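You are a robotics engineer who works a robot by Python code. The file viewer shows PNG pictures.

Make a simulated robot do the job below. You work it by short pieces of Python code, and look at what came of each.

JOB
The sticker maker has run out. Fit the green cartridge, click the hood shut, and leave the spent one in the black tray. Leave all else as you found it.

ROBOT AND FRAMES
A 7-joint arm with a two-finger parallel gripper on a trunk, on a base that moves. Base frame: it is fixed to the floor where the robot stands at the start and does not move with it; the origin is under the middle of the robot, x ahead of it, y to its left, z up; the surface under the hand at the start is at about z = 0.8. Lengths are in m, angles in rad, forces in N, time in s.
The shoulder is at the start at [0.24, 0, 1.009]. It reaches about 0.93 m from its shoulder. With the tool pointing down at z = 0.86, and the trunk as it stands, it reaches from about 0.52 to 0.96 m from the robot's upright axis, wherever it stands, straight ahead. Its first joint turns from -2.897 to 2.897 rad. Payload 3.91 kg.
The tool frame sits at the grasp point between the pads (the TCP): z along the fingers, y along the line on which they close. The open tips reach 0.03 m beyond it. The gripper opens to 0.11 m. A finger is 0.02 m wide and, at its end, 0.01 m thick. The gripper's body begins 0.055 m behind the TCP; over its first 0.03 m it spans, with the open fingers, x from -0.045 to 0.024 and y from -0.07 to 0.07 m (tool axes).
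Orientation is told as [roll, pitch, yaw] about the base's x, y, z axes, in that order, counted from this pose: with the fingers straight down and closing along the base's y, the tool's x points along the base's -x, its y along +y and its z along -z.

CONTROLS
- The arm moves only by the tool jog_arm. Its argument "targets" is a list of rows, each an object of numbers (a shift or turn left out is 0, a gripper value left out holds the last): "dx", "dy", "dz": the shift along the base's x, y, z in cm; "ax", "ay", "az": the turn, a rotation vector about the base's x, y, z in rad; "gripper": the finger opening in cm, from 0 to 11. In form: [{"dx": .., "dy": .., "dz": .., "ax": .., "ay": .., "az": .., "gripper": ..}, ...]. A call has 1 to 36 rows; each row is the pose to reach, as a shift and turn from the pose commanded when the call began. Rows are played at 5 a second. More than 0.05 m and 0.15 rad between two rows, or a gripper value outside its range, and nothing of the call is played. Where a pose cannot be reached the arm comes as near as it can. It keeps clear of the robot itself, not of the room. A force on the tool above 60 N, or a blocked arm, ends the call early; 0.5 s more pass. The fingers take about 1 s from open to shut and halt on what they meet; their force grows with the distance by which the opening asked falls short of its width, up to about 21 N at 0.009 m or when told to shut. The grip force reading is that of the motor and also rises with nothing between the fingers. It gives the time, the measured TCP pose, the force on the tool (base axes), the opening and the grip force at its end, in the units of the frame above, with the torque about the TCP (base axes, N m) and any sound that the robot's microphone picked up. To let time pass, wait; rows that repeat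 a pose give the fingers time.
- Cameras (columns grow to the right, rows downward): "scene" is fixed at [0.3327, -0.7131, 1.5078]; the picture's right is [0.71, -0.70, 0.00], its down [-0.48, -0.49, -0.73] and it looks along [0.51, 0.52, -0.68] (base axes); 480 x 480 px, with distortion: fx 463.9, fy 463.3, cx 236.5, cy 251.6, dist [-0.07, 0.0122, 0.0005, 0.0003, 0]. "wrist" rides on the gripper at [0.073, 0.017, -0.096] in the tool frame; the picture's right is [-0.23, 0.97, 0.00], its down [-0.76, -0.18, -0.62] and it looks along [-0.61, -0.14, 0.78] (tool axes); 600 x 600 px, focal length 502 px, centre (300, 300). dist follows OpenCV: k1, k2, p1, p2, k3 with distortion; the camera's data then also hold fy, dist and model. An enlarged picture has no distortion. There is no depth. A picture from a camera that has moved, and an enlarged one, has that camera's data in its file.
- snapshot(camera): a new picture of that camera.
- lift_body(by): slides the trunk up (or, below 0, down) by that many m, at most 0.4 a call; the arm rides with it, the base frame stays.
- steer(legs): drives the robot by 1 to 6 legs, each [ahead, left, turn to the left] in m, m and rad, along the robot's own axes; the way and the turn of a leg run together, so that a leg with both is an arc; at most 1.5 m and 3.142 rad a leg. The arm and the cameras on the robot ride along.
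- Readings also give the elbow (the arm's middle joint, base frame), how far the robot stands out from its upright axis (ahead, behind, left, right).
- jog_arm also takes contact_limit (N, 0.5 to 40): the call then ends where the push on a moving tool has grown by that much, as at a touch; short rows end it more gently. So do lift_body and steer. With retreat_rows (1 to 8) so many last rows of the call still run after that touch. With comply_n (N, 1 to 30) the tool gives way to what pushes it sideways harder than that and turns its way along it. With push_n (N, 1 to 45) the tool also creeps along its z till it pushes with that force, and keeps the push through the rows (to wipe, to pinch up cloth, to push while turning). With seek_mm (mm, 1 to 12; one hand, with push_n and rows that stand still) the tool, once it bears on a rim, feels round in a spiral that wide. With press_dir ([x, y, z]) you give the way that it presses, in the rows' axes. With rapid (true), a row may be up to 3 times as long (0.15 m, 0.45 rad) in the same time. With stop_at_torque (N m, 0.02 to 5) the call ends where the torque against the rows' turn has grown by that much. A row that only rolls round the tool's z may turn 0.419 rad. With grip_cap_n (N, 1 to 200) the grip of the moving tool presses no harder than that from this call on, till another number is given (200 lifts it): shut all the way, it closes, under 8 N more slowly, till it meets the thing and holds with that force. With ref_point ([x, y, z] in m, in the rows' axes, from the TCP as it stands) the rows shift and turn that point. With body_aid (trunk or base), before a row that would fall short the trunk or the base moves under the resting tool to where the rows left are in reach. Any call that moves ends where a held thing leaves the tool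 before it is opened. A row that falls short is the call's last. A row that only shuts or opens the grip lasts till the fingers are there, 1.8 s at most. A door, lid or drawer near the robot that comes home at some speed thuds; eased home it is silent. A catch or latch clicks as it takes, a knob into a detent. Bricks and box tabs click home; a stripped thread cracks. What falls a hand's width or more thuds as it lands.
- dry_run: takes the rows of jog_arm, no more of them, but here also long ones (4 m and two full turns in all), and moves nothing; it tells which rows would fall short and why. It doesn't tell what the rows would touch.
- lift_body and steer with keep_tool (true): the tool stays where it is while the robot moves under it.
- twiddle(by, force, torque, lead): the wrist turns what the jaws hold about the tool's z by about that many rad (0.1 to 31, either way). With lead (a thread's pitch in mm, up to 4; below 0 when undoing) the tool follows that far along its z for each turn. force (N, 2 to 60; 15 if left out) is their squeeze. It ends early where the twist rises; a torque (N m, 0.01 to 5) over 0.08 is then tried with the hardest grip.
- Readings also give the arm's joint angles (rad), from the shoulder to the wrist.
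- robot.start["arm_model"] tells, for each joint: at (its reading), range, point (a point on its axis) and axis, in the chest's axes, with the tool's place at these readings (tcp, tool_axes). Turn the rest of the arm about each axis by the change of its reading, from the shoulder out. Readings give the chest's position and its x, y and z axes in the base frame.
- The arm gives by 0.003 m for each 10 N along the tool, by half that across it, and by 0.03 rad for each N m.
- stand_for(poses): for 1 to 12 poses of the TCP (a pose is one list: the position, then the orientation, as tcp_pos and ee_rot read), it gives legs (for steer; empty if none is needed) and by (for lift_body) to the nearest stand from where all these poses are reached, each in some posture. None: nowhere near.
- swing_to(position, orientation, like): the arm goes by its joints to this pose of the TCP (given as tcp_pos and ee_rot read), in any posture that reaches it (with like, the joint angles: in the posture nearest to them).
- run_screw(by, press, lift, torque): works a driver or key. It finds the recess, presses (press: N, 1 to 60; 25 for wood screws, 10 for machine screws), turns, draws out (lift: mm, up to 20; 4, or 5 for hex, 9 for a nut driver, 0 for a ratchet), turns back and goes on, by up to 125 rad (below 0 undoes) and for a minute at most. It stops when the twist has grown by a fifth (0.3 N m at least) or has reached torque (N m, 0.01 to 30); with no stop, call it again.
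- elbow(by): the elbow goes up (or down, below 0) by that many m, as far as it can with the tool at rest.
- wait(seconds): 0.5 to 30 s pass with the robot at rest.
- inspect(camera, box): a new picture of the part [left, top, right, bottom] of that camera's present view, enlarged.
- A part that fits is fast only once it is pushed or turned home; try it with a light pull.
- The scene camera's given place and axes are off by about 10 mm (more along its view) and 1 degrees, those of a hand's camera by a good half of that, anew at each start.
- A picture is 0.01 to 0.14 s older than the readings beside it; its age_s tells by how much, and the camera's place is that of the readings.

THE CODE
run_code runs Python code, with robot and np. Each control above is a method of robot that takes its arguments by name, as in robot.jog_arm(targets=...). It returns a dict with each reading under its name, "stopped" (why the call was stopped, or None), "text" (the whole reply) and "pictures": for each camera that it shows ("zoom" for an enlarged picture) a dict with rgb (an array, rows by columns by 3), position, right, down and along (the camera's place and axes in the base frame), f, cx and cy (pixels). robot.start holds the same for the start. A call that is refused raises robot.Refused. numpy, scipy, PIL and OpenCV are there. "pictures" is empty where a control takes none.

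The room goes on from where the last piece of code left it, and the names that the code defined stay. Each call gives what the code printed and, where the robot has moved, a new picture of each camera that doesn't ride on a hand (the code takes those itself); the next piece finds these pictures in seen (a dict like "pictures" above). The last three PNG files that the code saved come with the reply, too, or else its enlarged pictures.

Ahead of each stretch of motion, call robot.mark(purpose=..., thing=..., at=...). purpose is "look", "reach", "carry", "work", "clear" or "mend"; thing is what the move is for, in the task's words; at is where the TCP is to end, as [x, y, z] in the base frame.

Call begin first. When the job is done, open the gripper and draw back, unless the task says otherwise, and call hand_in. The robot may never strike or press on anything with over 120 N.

Request:
begin()

```text
The code runs in /workdir/runs/start0.
time: 0.0
tcp_pos: [0.6337, 0.1399, 0.9898]
ee_rot: [-0.002, -0.001, -0.001]
ft_force: [0.2, 0.0, 0.6]
moment: [0.01, 0.02, -0.01]
gripper_width: 0.1101
gripper_force: 0.1
joint angles: [-1.36, 1.785, 1.21, 1.974, -1.918, -1.806, -0.695]
elbow: [0.3432, 0.3356, 1.0978]
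trunk travel left (down, up): [-0.524, 0.158]
robot x, y, heading: [0.0006, 0.0012, 0.006]
stands out: [0.684, 0.34, 0.406, 0.34]
chest position: [0.1393, -0.0005, 1.0094]
chest axes: [[1.0, 0.0, 0.0], [0.0, 1.0, 0.0], [0.0, 0.0, 1.0]]
at 0 s; pictures: scene
```

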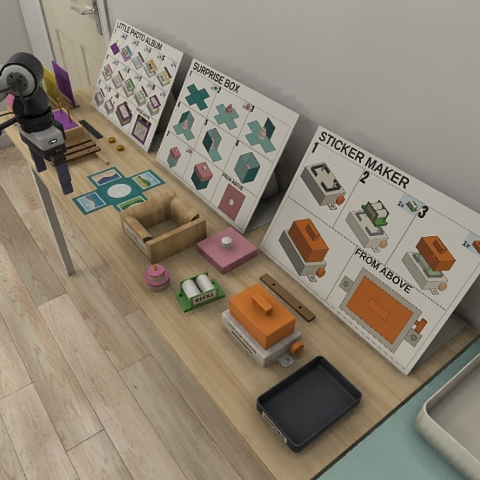

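```python
from PIL import Image
print(robot.start.keys())
print(robot.start['arm_model'])
def save(p,name):
    Image.fromarray(p['rgb']).save(name)
r=robot.inspect(camera='scene',box=[260,120,480,380]); print(r['text']); save(r['pictures']['zoom'],'a.png')
r=robot.inspect(camera='scene',box=[210,270,320,380]); save(r['pictures']['zoom'],'b.png')
r=robot.inspect(camera='scene',box=[160,255,240,335]); save(r['pictures']['zoom'],'c.png')
print({k:v for k,v in r['pictures']['zoom'].items() if k!='rgb'}, r['pictures']['zoom']['rgb'].shape)
```

```text
dict_keys(['stopped', 'text', 'time', 'tcp_pos', 'ee_rot', 'ft_force', 'moment', 'gripper_width', 'gripper_force', 'joint angles', 'elbow', 'trunk travel left (down, up)', 'robot x, y, heading', 'stands out', 'chest position', 'chest axes', 'pictures', 'arm_model'])
{'at': [-1.36048, 1.7846, 1.20899, 1.97397, -1.91794, -1.80694, -0.69534], 'range': [[-2.86234, 2.86234], [-1.15192, 2.16421], [-2.56563, 2.56563], [0.03491, 2.56563], [-2.86234, 2.86234], [-2.00713, 2.00713], [-3.00197, 3.00197]], 'point': [[0.1, 0.0, 0.1], [0.1, 0.0, 0.0], [0.122, 0.1032, 0.0229], [0.2052, 0.3346, 0.0886], [0.3103, 0.2902, 0.1273], [0.4931, 0.1379, 0.1849], [0.4932, 0.1378, 0.1149]], 'axis': [[0.0, 0.0, -1.0], [0.9779, -0.2088, 0.0], [0.2041, 0.9557, 0.2122], [0.3877, 0.1202, -0.9139], [0.7468, -0.6222, 0.2349], [-0.64, -0.7683, -0.0002], [0.001, -0.0005, -1.0]], 'slides': [False, False, False, False, False, False, False], 'tcp': [0.4933, 0.1378, -0.0201], 'tool_axes': [[-1.0, -0.0008, -0.001], [-0.0008, 1.0, -0.0005], [0.001, -0.0005, -1.0]]}
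1.80 times; it has an f, cx and cy of its own
{'position': array([ 0.3327, -0.7131,  1.5078]), 'right': array([ 0.7141, -0.7001,  0.    ]), 'down': array([-0.479 , -0.4885, -0.7293]), 'along': array([ 0.5106,  0.5208, -0.6842]), 'f': 2767.9, 'cx': 458.7, 'cy': -20.5, 'age_s': 0.05} (480, 480, 3)
at 0 s; pictures: a.png, b.png, c.png
```

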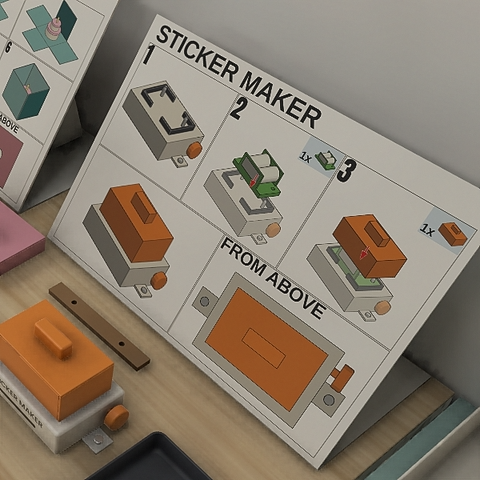

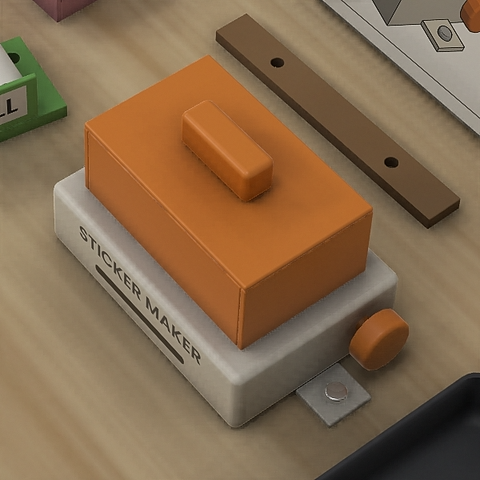

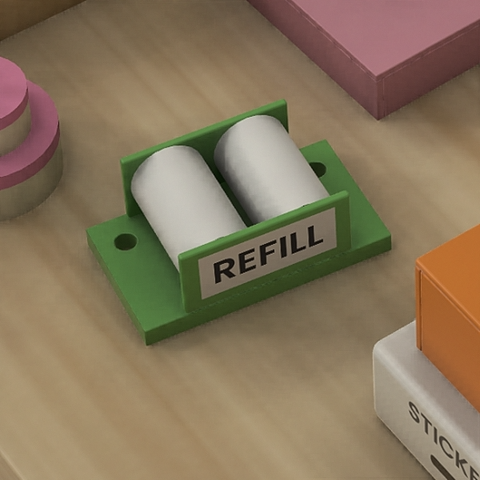

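```python
def zoom(cam,box,name,scale=2):
    r=robot.inspect(camera=cam,box=box); p=r['pictures']['zoom']
    im=Image.fromarray(p['rgb']); im=im.resize((im.width*scale,im.height*scale),Image.LANCZOS); im.save(name); return p
z1=zoom('scene',[295,150,360,215],'a.png')
z2=zoom('scene',[340,185,420,265],'b.png')
z3=zoom('scene',[400,230,475,305],'c.png')
```

```text
at 0 s; pictures: a.png, b.png, c.png
```

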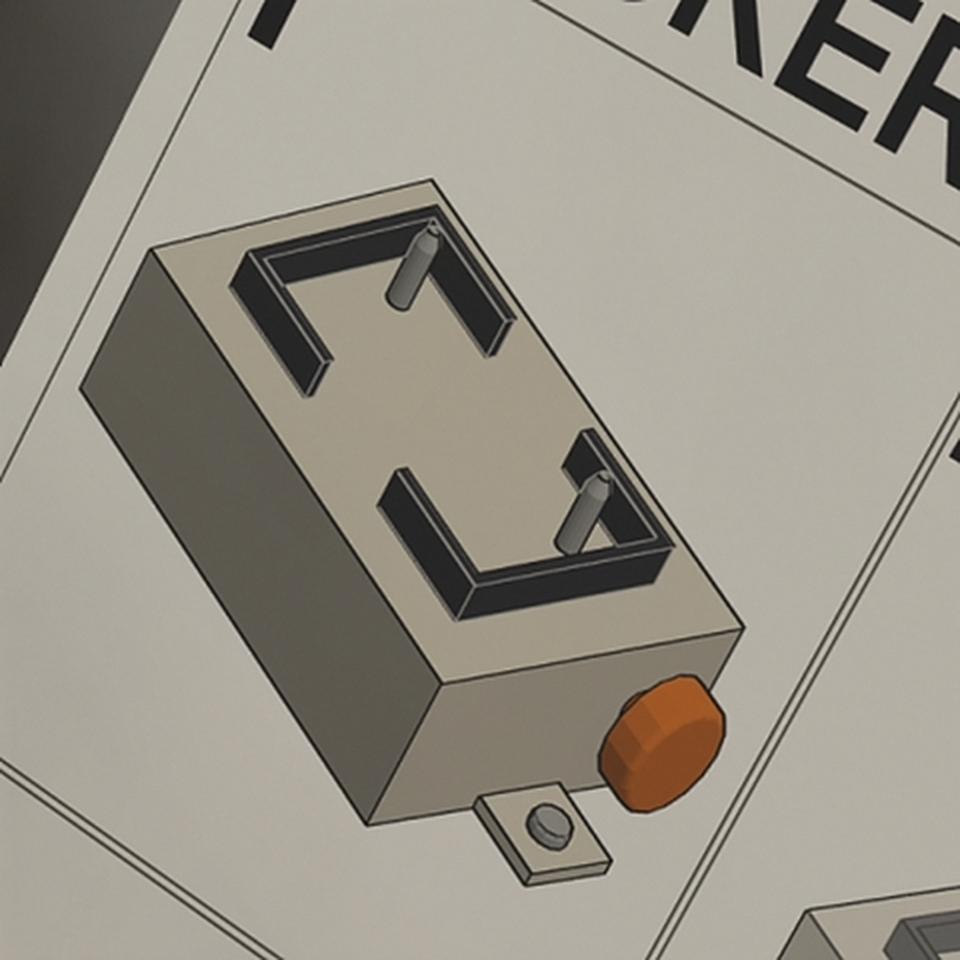

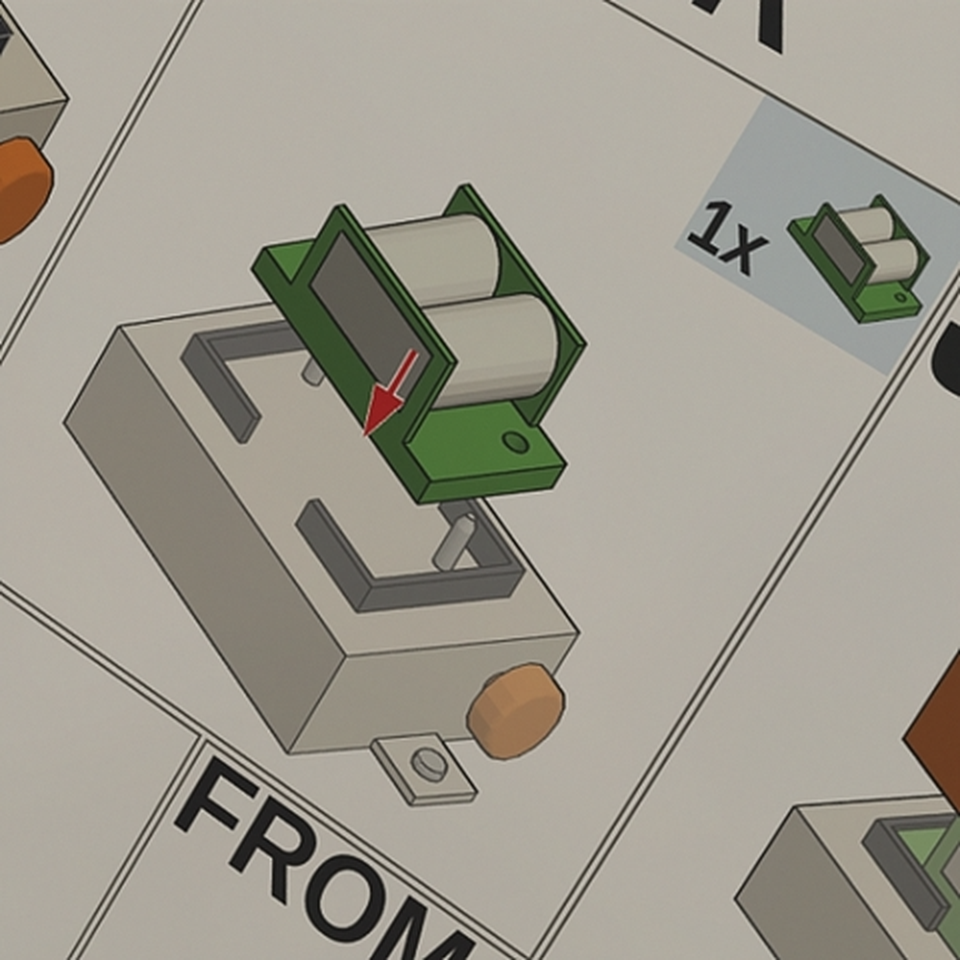

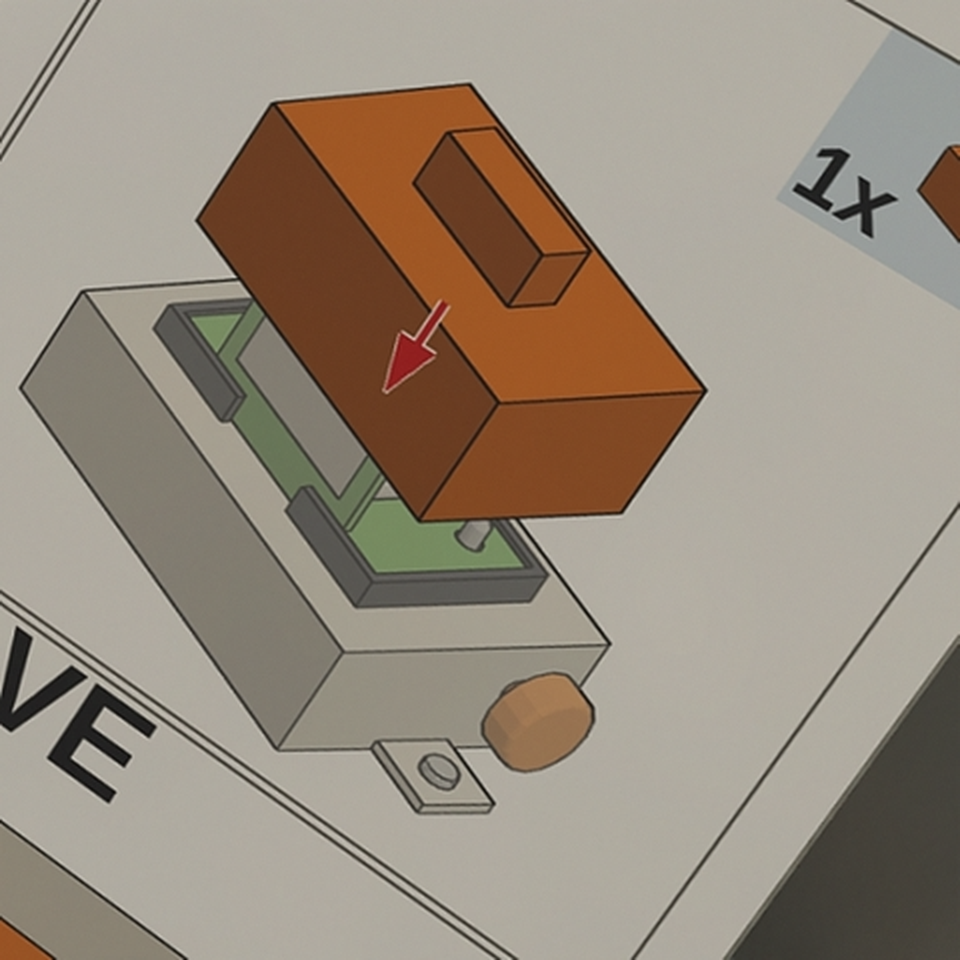

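```python
import cv2
from scipy.spatial.transform import Rotation as Rot
def ray(p,u,v):
    if 'dist' in p and p['dist'] is not None and np.any(p['dist']):
        K=np.array([[p['f'],0,p['cx']],[0,p.get('fy',p['f']),p['cy']],[0,0,1]])
        x,y=cv2.undistortPoints(np.array([[[u,v]]],float),K,np.array(p['dist'],float))[0,0]
    else:
        x=(u-p['cx'])/p['f']; y=(v-p['cy'])/p['f']
    d=np.array(p['along'])+x*np.array(p['right'])+y*np.array(p['down'])
    return np.array(p['position']),d/np.linalg.norm(d)
def onz(p,u,v,z):
    o,d=ray(p,u,v); return o+d*(z-o[2])/d[2]
def proj(p,P):
    q=np.array(P)-p['position']; z=q@p['along']
    return np.stack([p['cx']+p['f']*(q@p['right'])/z,p['cy']+p['f']*(q@p['down'])/z],-1)
np.set_printoptions(precision=4,suppress=True)
S=robot.snapshot(camera='scene')['pictures']['scene']
print({k:v for k,v in S.items() if k!='rgb'})
zb=robot.inspect(camera='scene',box=[210,270,320,380])['pictures']['zoom']
zc=robot.inspect(camera='scene',box=[160,255,240,335])['pictures']['zoom']
for n,uv in dict(baseFL=(55,236),baseFR=(236,430),screw=(336,390)).items(): print(n,onz(zb,*uv,0.8))
for n,uv in dict(a=(147,346),b=(391,248),c=(88,243)).items(): print(n,onz(zc,*uv,0.8))
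for n,uv in dict(t1=(257,400),t2=(320,355),t3=(363,395),t4=(297,446)).items(): print(n,onz(S,*uv,0.82))
for z in [0.86,0.87,0.88,0.89]:
    print(z,[onz(zb,*uv,z)[:2] for uv in [(85,124),(209,55),(373,209),(244,288)]])
W0=robot.snapshot(camera='wrist')['pictures']['wrist']; save(W0,'a.png')
print({k:v for k,v in W0.items() if k!='rgb'})
zoom('scene',[120,190,400,470],'b.png')
zoom('scene',[0,50,160,210],'c.png')
```

```text
{'position': array([ 0.3327, -0.7131,  1.5078]), 'right': array([ 0.7141, -0.7001,  0.    ]), 'down': array([-0.479 , -0.4885, -0.7293]), 'along': array([ 0.5106,  0.5208, -0.6842]), 'f': 463.9, 'cx': 236.5, 'cy': 251.6, 'fy': 463.3, 'dist': array([-0.07  ,  0.0122,  0.0005,  0.0003,  0.    ]), 'model': 'radial', 'age_s': 0.05}
baseFL [ 0.699  -0.3011  0.8   ]
baseFR [ 0.684  -0.4245  0.8   ]
screw [ 0.7274 -0.4405  0.8   ]
a [ 0.6652 -0.2281  0.8   ]
b [ 0.7515 -0.2532  0.8   ]
c [ 0.6796 -0.1796  0.8   ]
t1 [ 0.6229 -0.4646  0.82  ]
t2 [ 0.7646 -0.4823  0.82  ]
t3 [ 0.753  -0.5813  0.82  ]
t4 [ 0.6104 -0.5604  0.82  ]
0.86 [array([ 0.718 , -0.3014]), array([ 0.7848, -0.3107]), array([ 0.7704, -0.4172]), array([ 0.7037, -0.4071])]
0.87 [array([ 0.712 , -0.3078]), array([ 0.7778, -0.317 ]), array([ 0.7637, -0.4217]), array([ 0.698 , -0.4118])]
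0.88 [array([ 0.7061, -0.3141]), array([ 0.7708, -0.3232]), array([ 0.7569, -0.4263]), array([ 0.6922, -0.4166])]
0.89 [array([ 0.7001, -0.3205]), array([ 0.7638, -0.3294]), array([ 0.7502, -0.4309]), array([ 0.6865, -0.4213])]
{'position': array([0.5616, 0.1556, 1.0839]), 'right': array([ 0.2256,  0.9742, -0.0021]), 'down': array([ 0.7608, -0.1749,  0.6249]), 'along': array([ 0.6085, -0.1426, -0.7807]), 'f': 501.6, 'cx': 300.0, 'cy': 300.0, 'age_s': 0.024}
at 0 s; pictures: a.png, b.png, c.png
```

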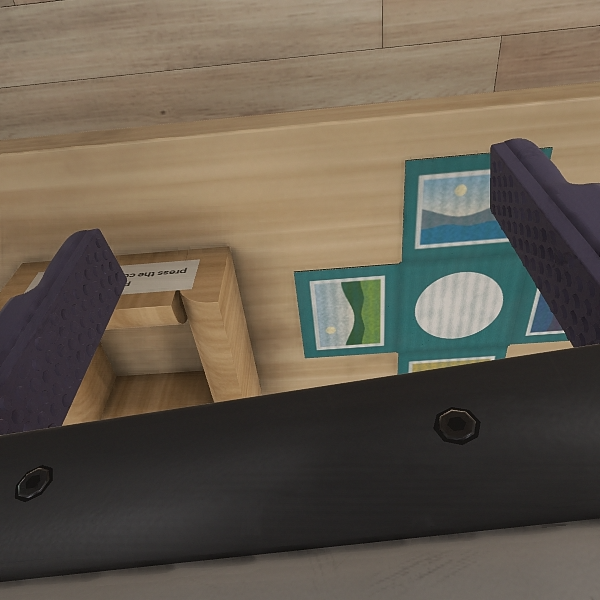

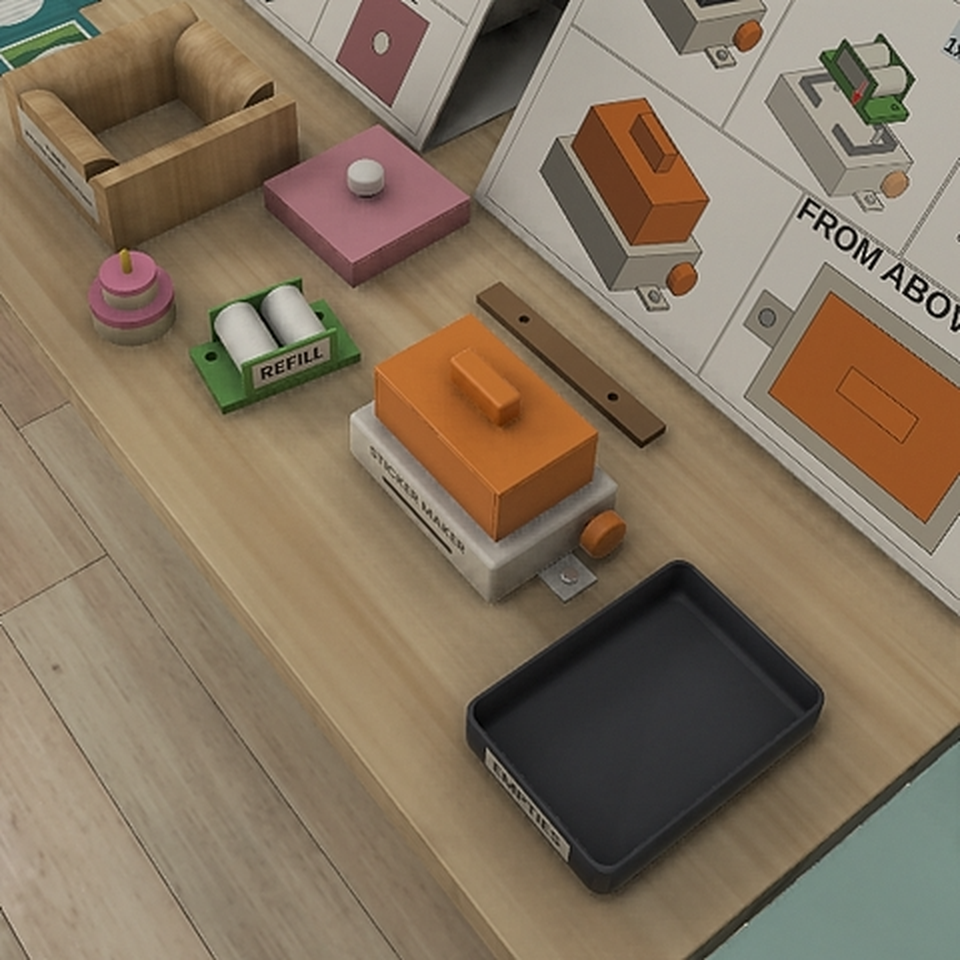

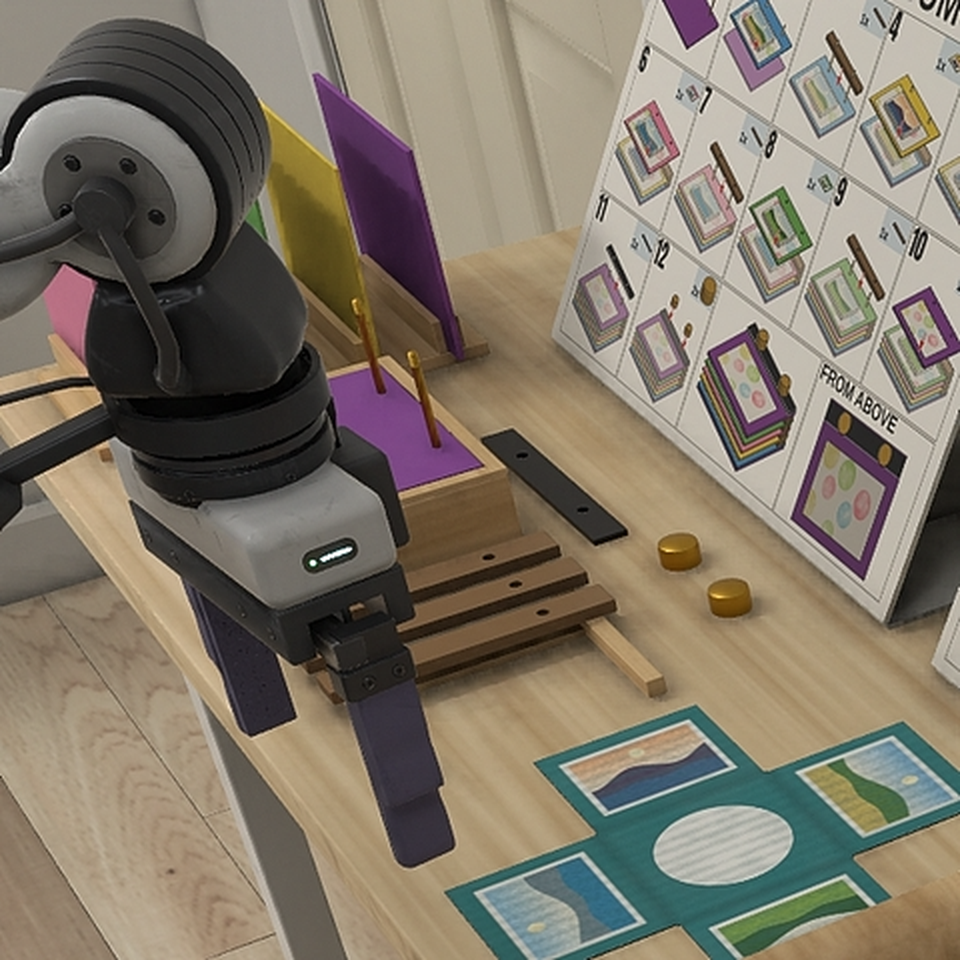

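```python
def height(p,uv_bot,zbot,uv_top):
    B=onz(p,*uv_bot,zbot); o,d=ray(p,*uv_top)
    t=((B[:2]-o[:2])@d[:2])/(d[:2]@d[:2]); return B,(o+t*d)
print('base',height(zb,(236,430),0.8,(236,378)))
print('hood',height(zb,(242,349),0.834,(244,288)))
print('handle',height(zb,(246,204),0.872,(247,175)))
print('cart plate',height(zc,(147,346),0.8,(145,333)))
print('cart wall',height(zc,(184,316),0.806,(180,257)))
print('table edge',[onz(W0,u,v,0.8) for u,v in [(0,148),(300,118),(590,90)]])
zz=robot.inspect(camera='scene',box=[120,190,400,470])['pictures']['zoom']
print('table edge scene',[onz(zz,u/2,v/2,0.8) for u,v in [(75,400),(270,670),(490,950)]])
print('cake',onz(zz,133/2,320/2,0.8))
R0=np.diag([-1.,1,-1])
def Rtool(e): return Rot.from_euler('xyz',e).as_matrix()@R0
p0=np.array(robot.start['tcp_pos'])
def row(d,rv=(0,0,0),g=None):
    r=dict(dx=float(d[0]*100),dy=float(d[1]*100),dz=float(d[2]*100),ax=float(rv[0]),ay=float(rv[1]),az=float(rv[2]))
    if g is not None: r['gripper']=float(g)
    return r
Y=np.radians(-97.5)
rows=[row(np.array(p)-p0,(0,0,y)) for p,y in [((0.735,-0.365,0.98),Y),((0.735,-0.365,0.9),Y),((0.735,-0.365,0.97),Y),((0.635,-0.34,0.87),Y),((0.735,-0.365,0.97),Y),((0.735,-0.365,0.87),Y),((0.69,-0.52,0.93),Y),((0.69,-0.52,0.84),Y),((0.715,-0.215,0.95),-0.28),((0.715,-0.215,0.84),-0.28)]]
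print(robot.dry_run(targets=rows)['text'])
```

```text
base (array([ 0.684 , -0.4245,  0.8   ]), array([ 0.6831, -0.4234,  0.8366]))
hood (array([ 0.6961, -0.4146,  0.834 ]), array([ 0.6955, -0.4139,  0.8743]))
handle (array([ 0.7277, -0.3852,  0.872 ]), array([ 0.7275, -0.3848,  0.8901]))
cart plate (array([ 0.6652, -0.2281,  0.8   ]), array([ 0.6651, -0.2281,  0.8067]))
cart wall (array([ 0.6791, -0.231 ,  0.806 ]), array([ 0.6797, -0.2314,  0.8352]))
table edge [array([ 0.6328, -0.0414,  0.8   ]), array([0.6553, 0.1333, 0.8   ]), array([0.676, 0.29 , 0.8  ])]
table edge scene [array([ 0.6102, -0.1583,  0.8   ]), array([ 0.5762, -0.3719,  0.8   ]), array([ 0.5554, -0.5435,  0.8   ])]
cake [ 0.6736 -0.131   0.8   ]
every row is in reach
at 0 s; pictures: scene, 014_zoom.png
```

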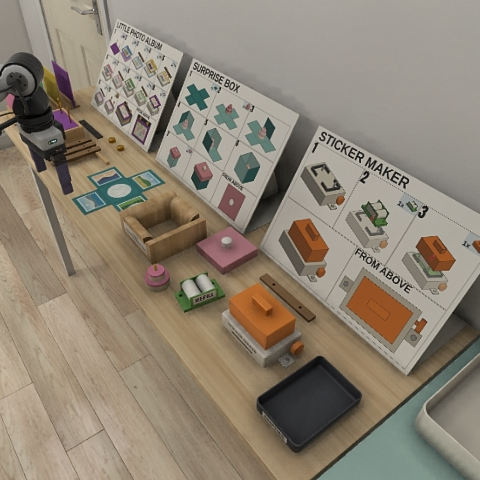

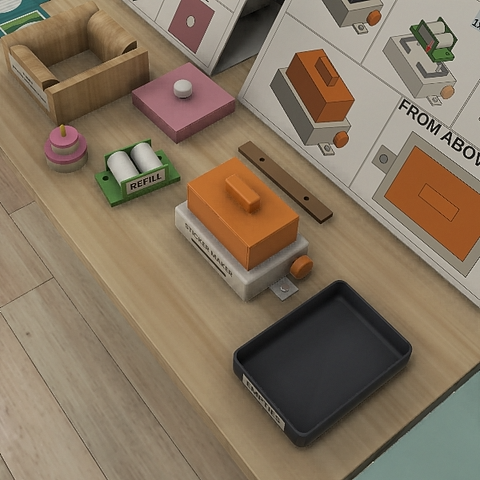

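```python
class St: pass
st=St(); st.p=np.array(robot.start['tcp_pos'],float); st.R=Rot.from_euler('xyz',robot.start['ee_rot']); st.g=11.0; st.last=robot.start
shots=[]
def brief(r):
    print({k:r.get(k) for k in ['stopped','time','tcp_pos','ee_rot','ft_force','moment','gripper_width','gripper_force']})
    for l in r['text'].split('\n'):
        if not any(l.startswith(k) for k in ['time','tcp_pos','ee_rot','ft_force','moment','gripper_','elbow','trunk','robot x','stands','chest']): print('  |',l)
def plan(way,R1=None,g=None,v=0.035,w=0.12,blend=0.03,nmin=2,rot_span=(0,1)):
    P=[st.p]+[np.array(x,float) for x in way]
    pts=[P[0]]
    for i in range(1,len(P)-1):
        a,b,c=P[i-1],P[i],P[i+1]; la,lc=np.linalg.norm(a-b),np.linalg.norm(c-b)
        A=b+(a-b)/la*min(blend,la*0.5); C=b+(c-b)/lc*min(blend,lc*0.5)
        for t in np.linspace(0,1,12): pts.append((1-t)**2*A+2*t*(1-t)*b+t*t*C)
    pts.append(P[-1]); pts=np.array(pts)
    s=np.r_[0,np.cumsum(np.linalg.norm(np.diff(pts,axis=0),axis=1)+1e-9)]
    rv=np.zeros(3) if R1 is None else (R1*st.R.inv()).as_rotvec()
    n=int(max(nmin,np.ceil(1.3*s[-1]/v),np.ceil(1.3*np.linalg.norm(rv)/w/(rot_span[1]-rot_span[0]))))
    tt=np.linspace(0,1,401); vel=np.minimum(1,np.minimum(tt,1-tt)/0.22); u=np.cumsum(vel); u=(u-u[0])/(u[-1]-u[0])
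    rows=[]
    for k in range(1,n+1):
        f=np.interp(k/n,tt,u); p=np.array([np.interp(f*s[-1],s,pts[:,j]) for j in range(3)])
        fr=np.clip((f-rot_span[0])/(rot_span[1]-rot_span[0]),0,1)
        rows.append(row(p-st.p,rv*fr,g))
    return rows
def go(way,R1=None,g=None,v=0.035,w=0.12,blend=0.03,nmin=2,rot_span=(0,1),hold=0,**kw):
    rows=plan(way,R1,g,v,w,blend,nmin,rot_span); rows+= [rows[-1]]*hold
    r=robot.jog_arm(targets=rows,**kw); st.last=r
    if r['stopped'] is None and not ('push_n' in kw or 'comply_n' in kw):
        st.p=np.array(way[-1],float)
        if R1 is not None: st.R=R1
    else:
        st.p=np.array(r['tcp_pos'],float); st.R=Rot.from_euler('xyz',r['ee_rot'])
    if g is not None: st.g=g
    brief(r); return r
def Rz(deg): return Rot.from_euler('z',deg,degrees=True)
def shot(name=None,scale=1):
    r=robot.snapshot(camera='wrist'); p=r['pictures']['wrist']
    p['tcp']=np.array(st.last['tcp_pos']); p['rot']=np.array(st.last['ee_rot'])
    # sharp 3x mosaic of the same view
    tiles=[[robot.inspect(camera='wrist',box=[200*i,200*j,200*i+200,200*j+200])['pictures']['zoom'] for i in range(3)] for j in range(3)]
    t=tiles[0][0]; big=dict(p); big.update(f=t['f'],cx=t['cx'],cy=t['cy'],rgb=np.vstack([np.hstack([x['rgb'] for x in rr]) for rr in tiles]))
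    shots.append(big)
    if name: save(big,name)
    print('shot',len(shots)-1,big['rgb'].shape,big['f'],big['cx'],big['cy'],tiles[1][1]['cx'])
    return big
shot()
robot.mark(purpose='reach',thing='hood',at=[0.731,-0.366,0.907])
r=go([(0.705,-0.225,0.985)],Rz(-72),g=7)
shot('a.png')
r=go([(0.731,-0.366,0.965)],Rz(-97.5))
shot('b.png')
```

```text
shot 0 (1800, 1800, 3) 1504.7 900.0 900.0 300.0
{'stopped': None, 'time': 3.3, 'tcp_pos': [0.7037, -0.2291, 0.9815], 'ee_rot': [0.0, 0.004, -1.255], 'ft_force': [0.1, 0.8, 0.4], 'moment': [0.0, -0.01, -0.02], 'gripper_width': 0.0702, 'gripper_force': 0.0}
  | joint angles: [-0.389, 1.847, 1.372, 1.616, -1.861, -1.754, -0.028]
  | joints allow a turn about the tool's z of: [2.967, -2.967]
shot 1 (1800, 1800, 3) 1504.7 900.0 900.0 300.0
{'stopped': None, 'time': 4.9, 'tcp_pos': [0.7302, -0.3684, 0.9616], 'ee_rot': [-0.002, -0.002, -1.7], 'ft_force': [-0.5, 0.0, -0.1], 'moment': [0.02, 0.02, 0.0], 'gripper_width': 0.0702, 'gripper_force': 0.0}
  | joint angles: [0.026, 1.803, 1.464, 1.197, -1.754, -1.752, 0.447]
  | joints allow a turn about the tool's z of: [2.443, -3.491]
shot 2 (1800, 1800, 3) 1504.7 900.0 900.0 300.0
at 5 s; pictures: scene, a.png, b.png
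```

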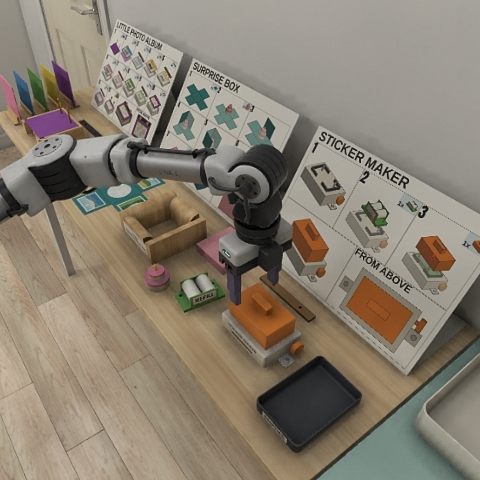

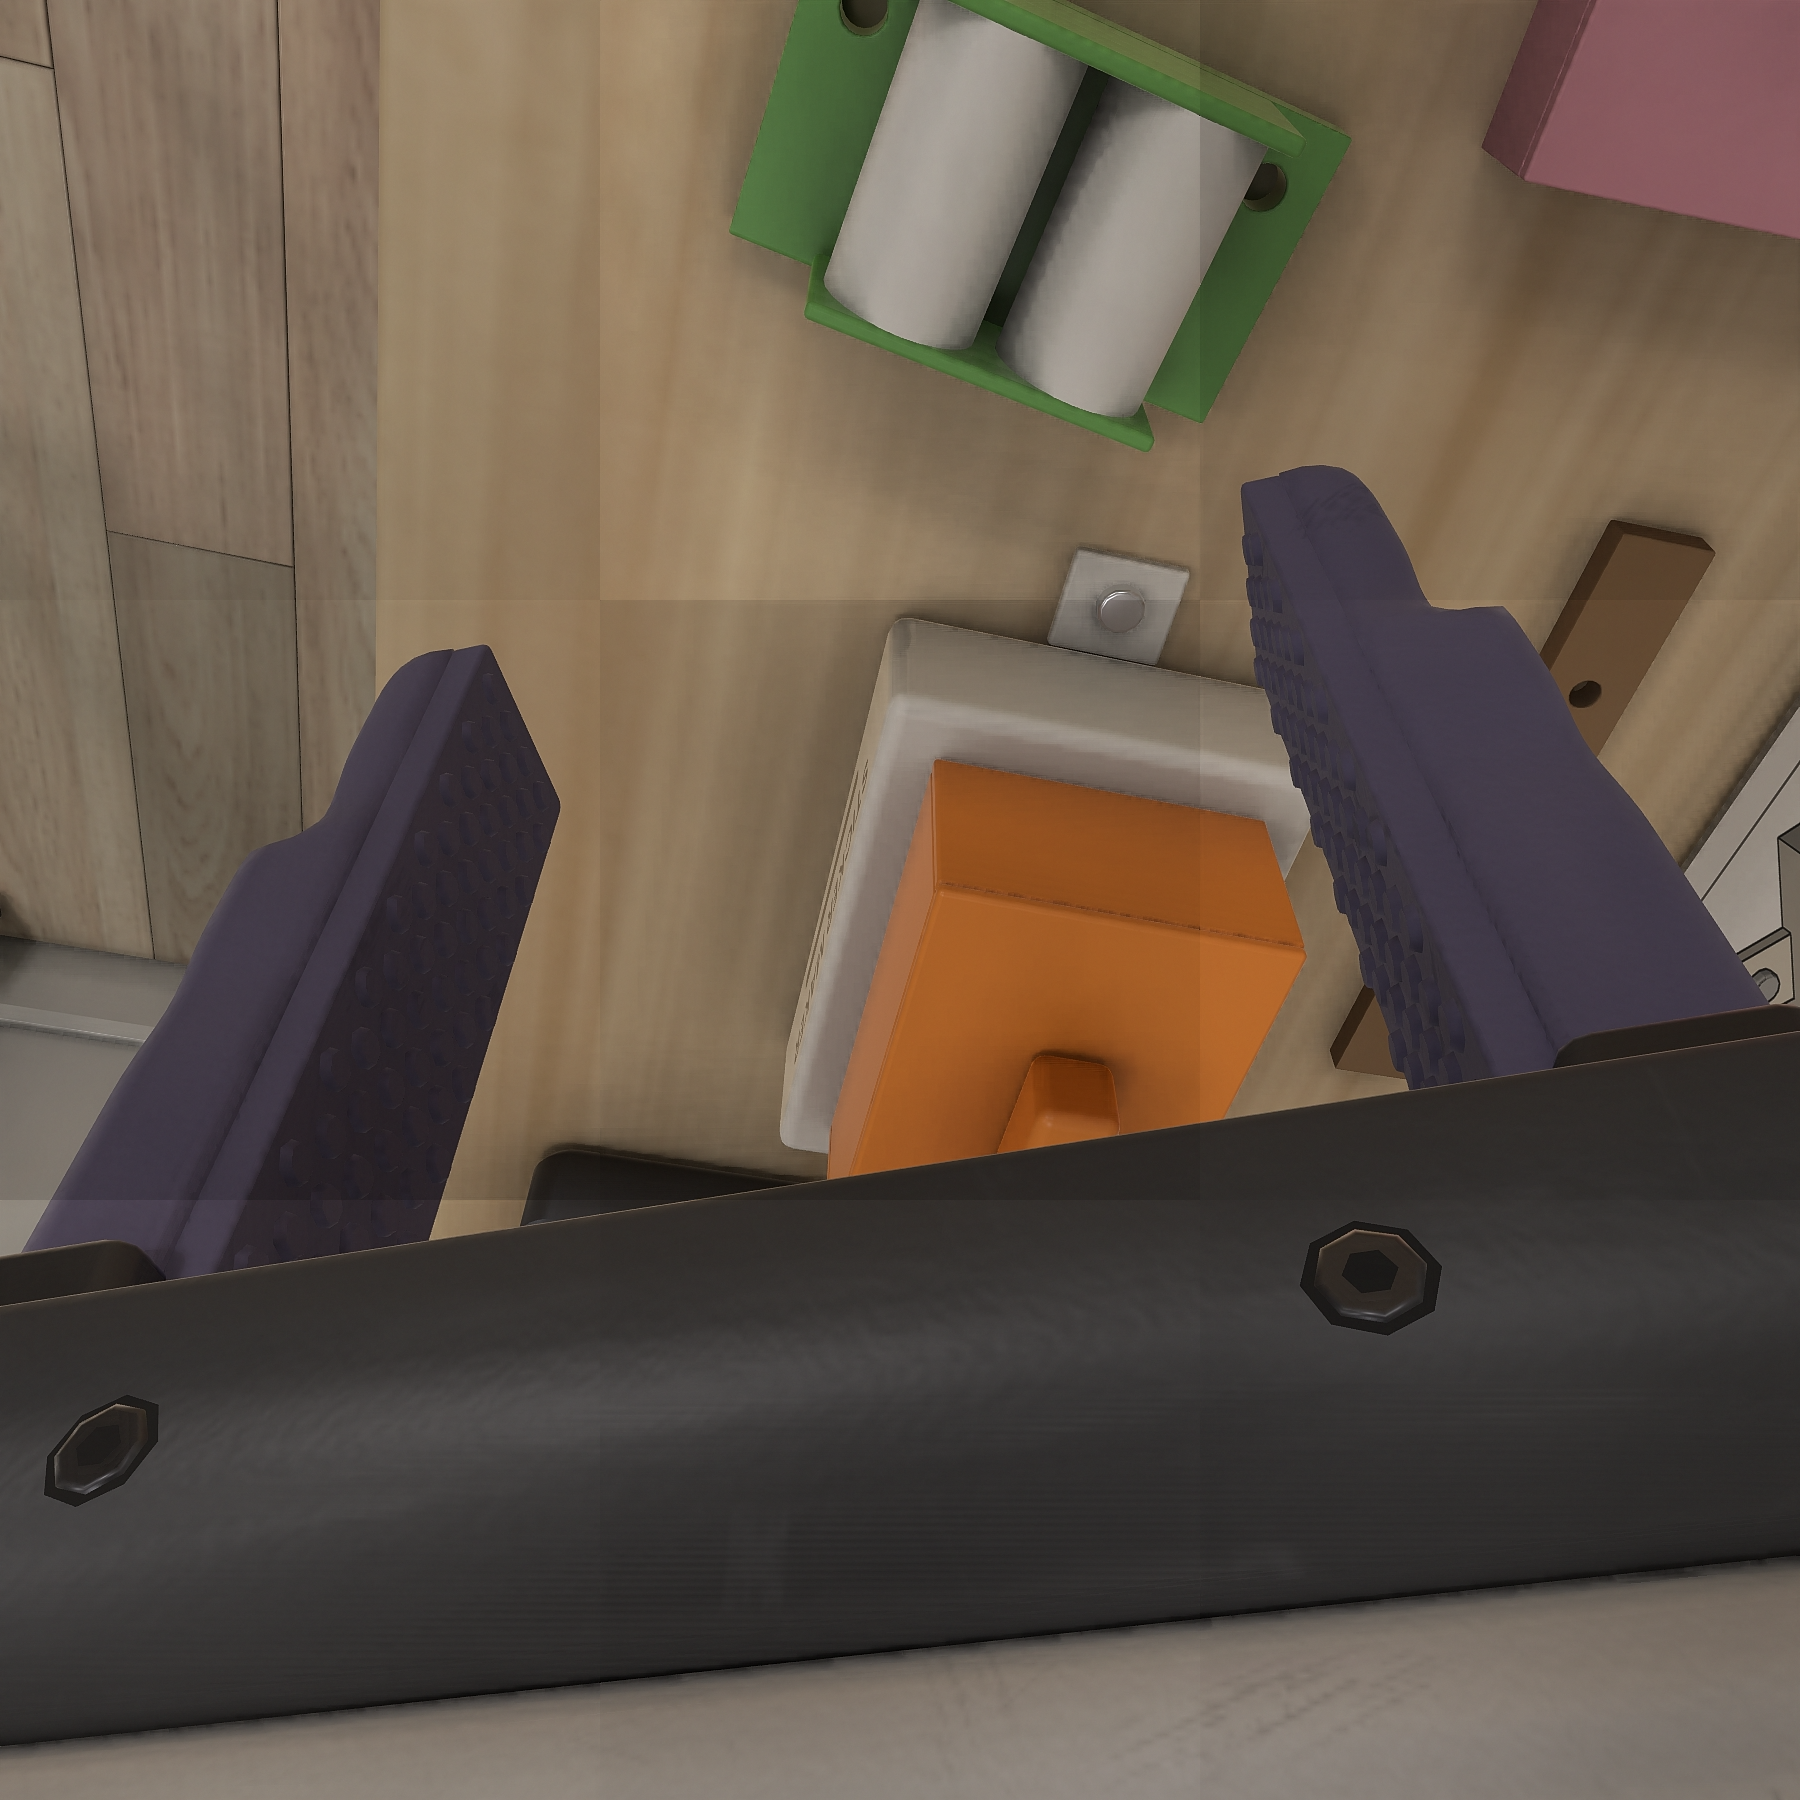

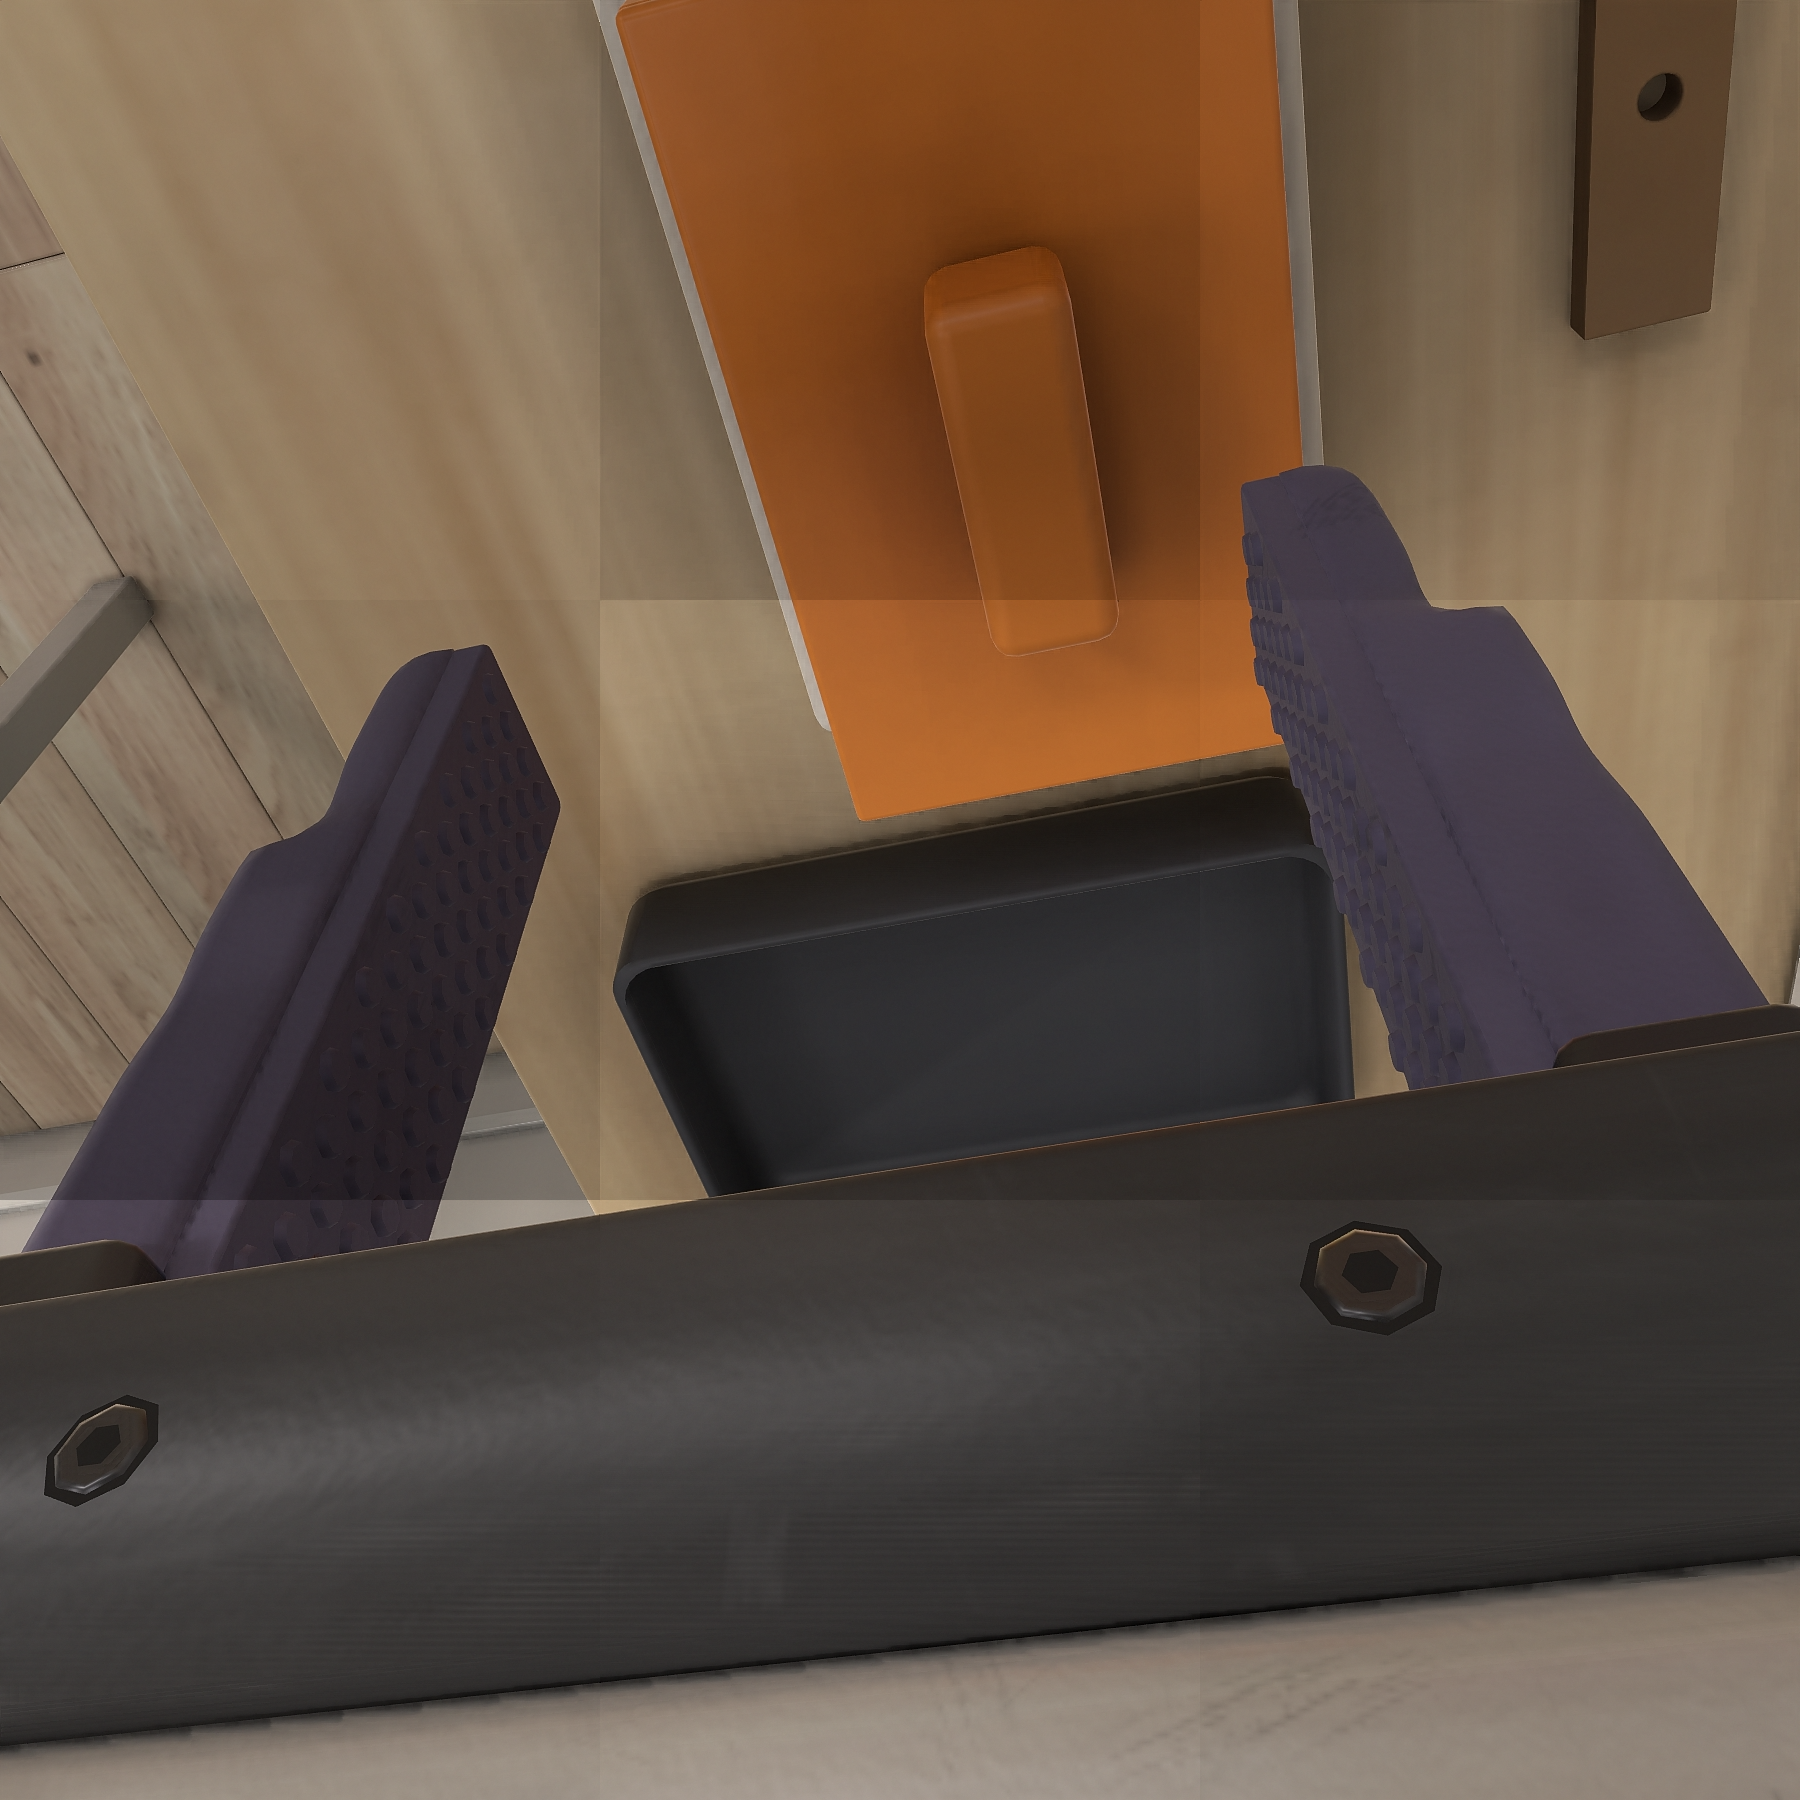

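```python
from scipy.optimize import least_squares
from scipy import ndimage as ndi
def camR(p): return np.array([p['right'],p['down'],p['along']]).T
for s in shots:
    Rt=Rtool(s['rot']); print(Rt.T@(s['position']-s['tcp']), (Rt.T@camR(s)).T.ravel())
def crops(items,name,half=30,sc=5,cols=5):
    ims=[]
    for p,(u,v) in items:
        u0,v0=int(round(u)),int(round(v))
        im=Image.fromarray(p['rgb']).crop((u0-half,v0-half,u0+half,v0+half)).resize((2*half*sc,2*half*sc),Image.BICUBIC)
        a=np.clip(np.array(im).astype(float)*1.4,0,255).astype(np.uint8); c=(int((u-u0+half)*sc),int((v-v0+half)*sc))
        cv2.drawMarker(a,c,(0,255,255),cv2.MARKER_CROSS,12,1); cv2.putText(a,f'{u:.0f},{v:.0f}',(3,14),0,0.5,(255,255,0),1); ims.append(a)
    while len(ims)%cols: ims.append(np.zeros_like(ims[0]))
    Image.fromarray(np.vstack([np.hstack(ims[i:i+cols]) for i in range(0,len(ims),cols)])).save(name)
s0,s1,s2=shots
crops([(s0,(300,687)),(s0,(381,831)),(s0,(1470,438)),(s0,(1470,630)),(s1,(488,645)),(s1,(560,805)),(s1,(1242,486)),(s1,(935,888)),(s1,(1305,953)),(s1,(935,760)),(s1,(1264,821)),(s1,(1336,1069)),(s2,(617,15)),(s2,(860,821)),(s2,(1586,339))],'a.png')
zg=zoom('scene',[205,235,305,335],'b.png')
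```

```text
[ 0.072   0.0154 -0.0942] [-0.2246  0.9744  0.0004 -0.7616 -0.1754 -0.6238 -0.6079 -0.1404  0.7816]
[ 0.0735  0.0183 -0.0976] [-0.2269  0.9739 -0.0003 -0.7617 -0.1776 -0.6231 -0.6069 -0.1411  0.7822]
[ 0.0737  0.02   -0.0973] [-0.2281  0.9736  0.0005 -0.7613 -0.178  -0.6236 -0.6071 -0.1426  0.7817]
at 5 s; pictures: a.png, b.png
```

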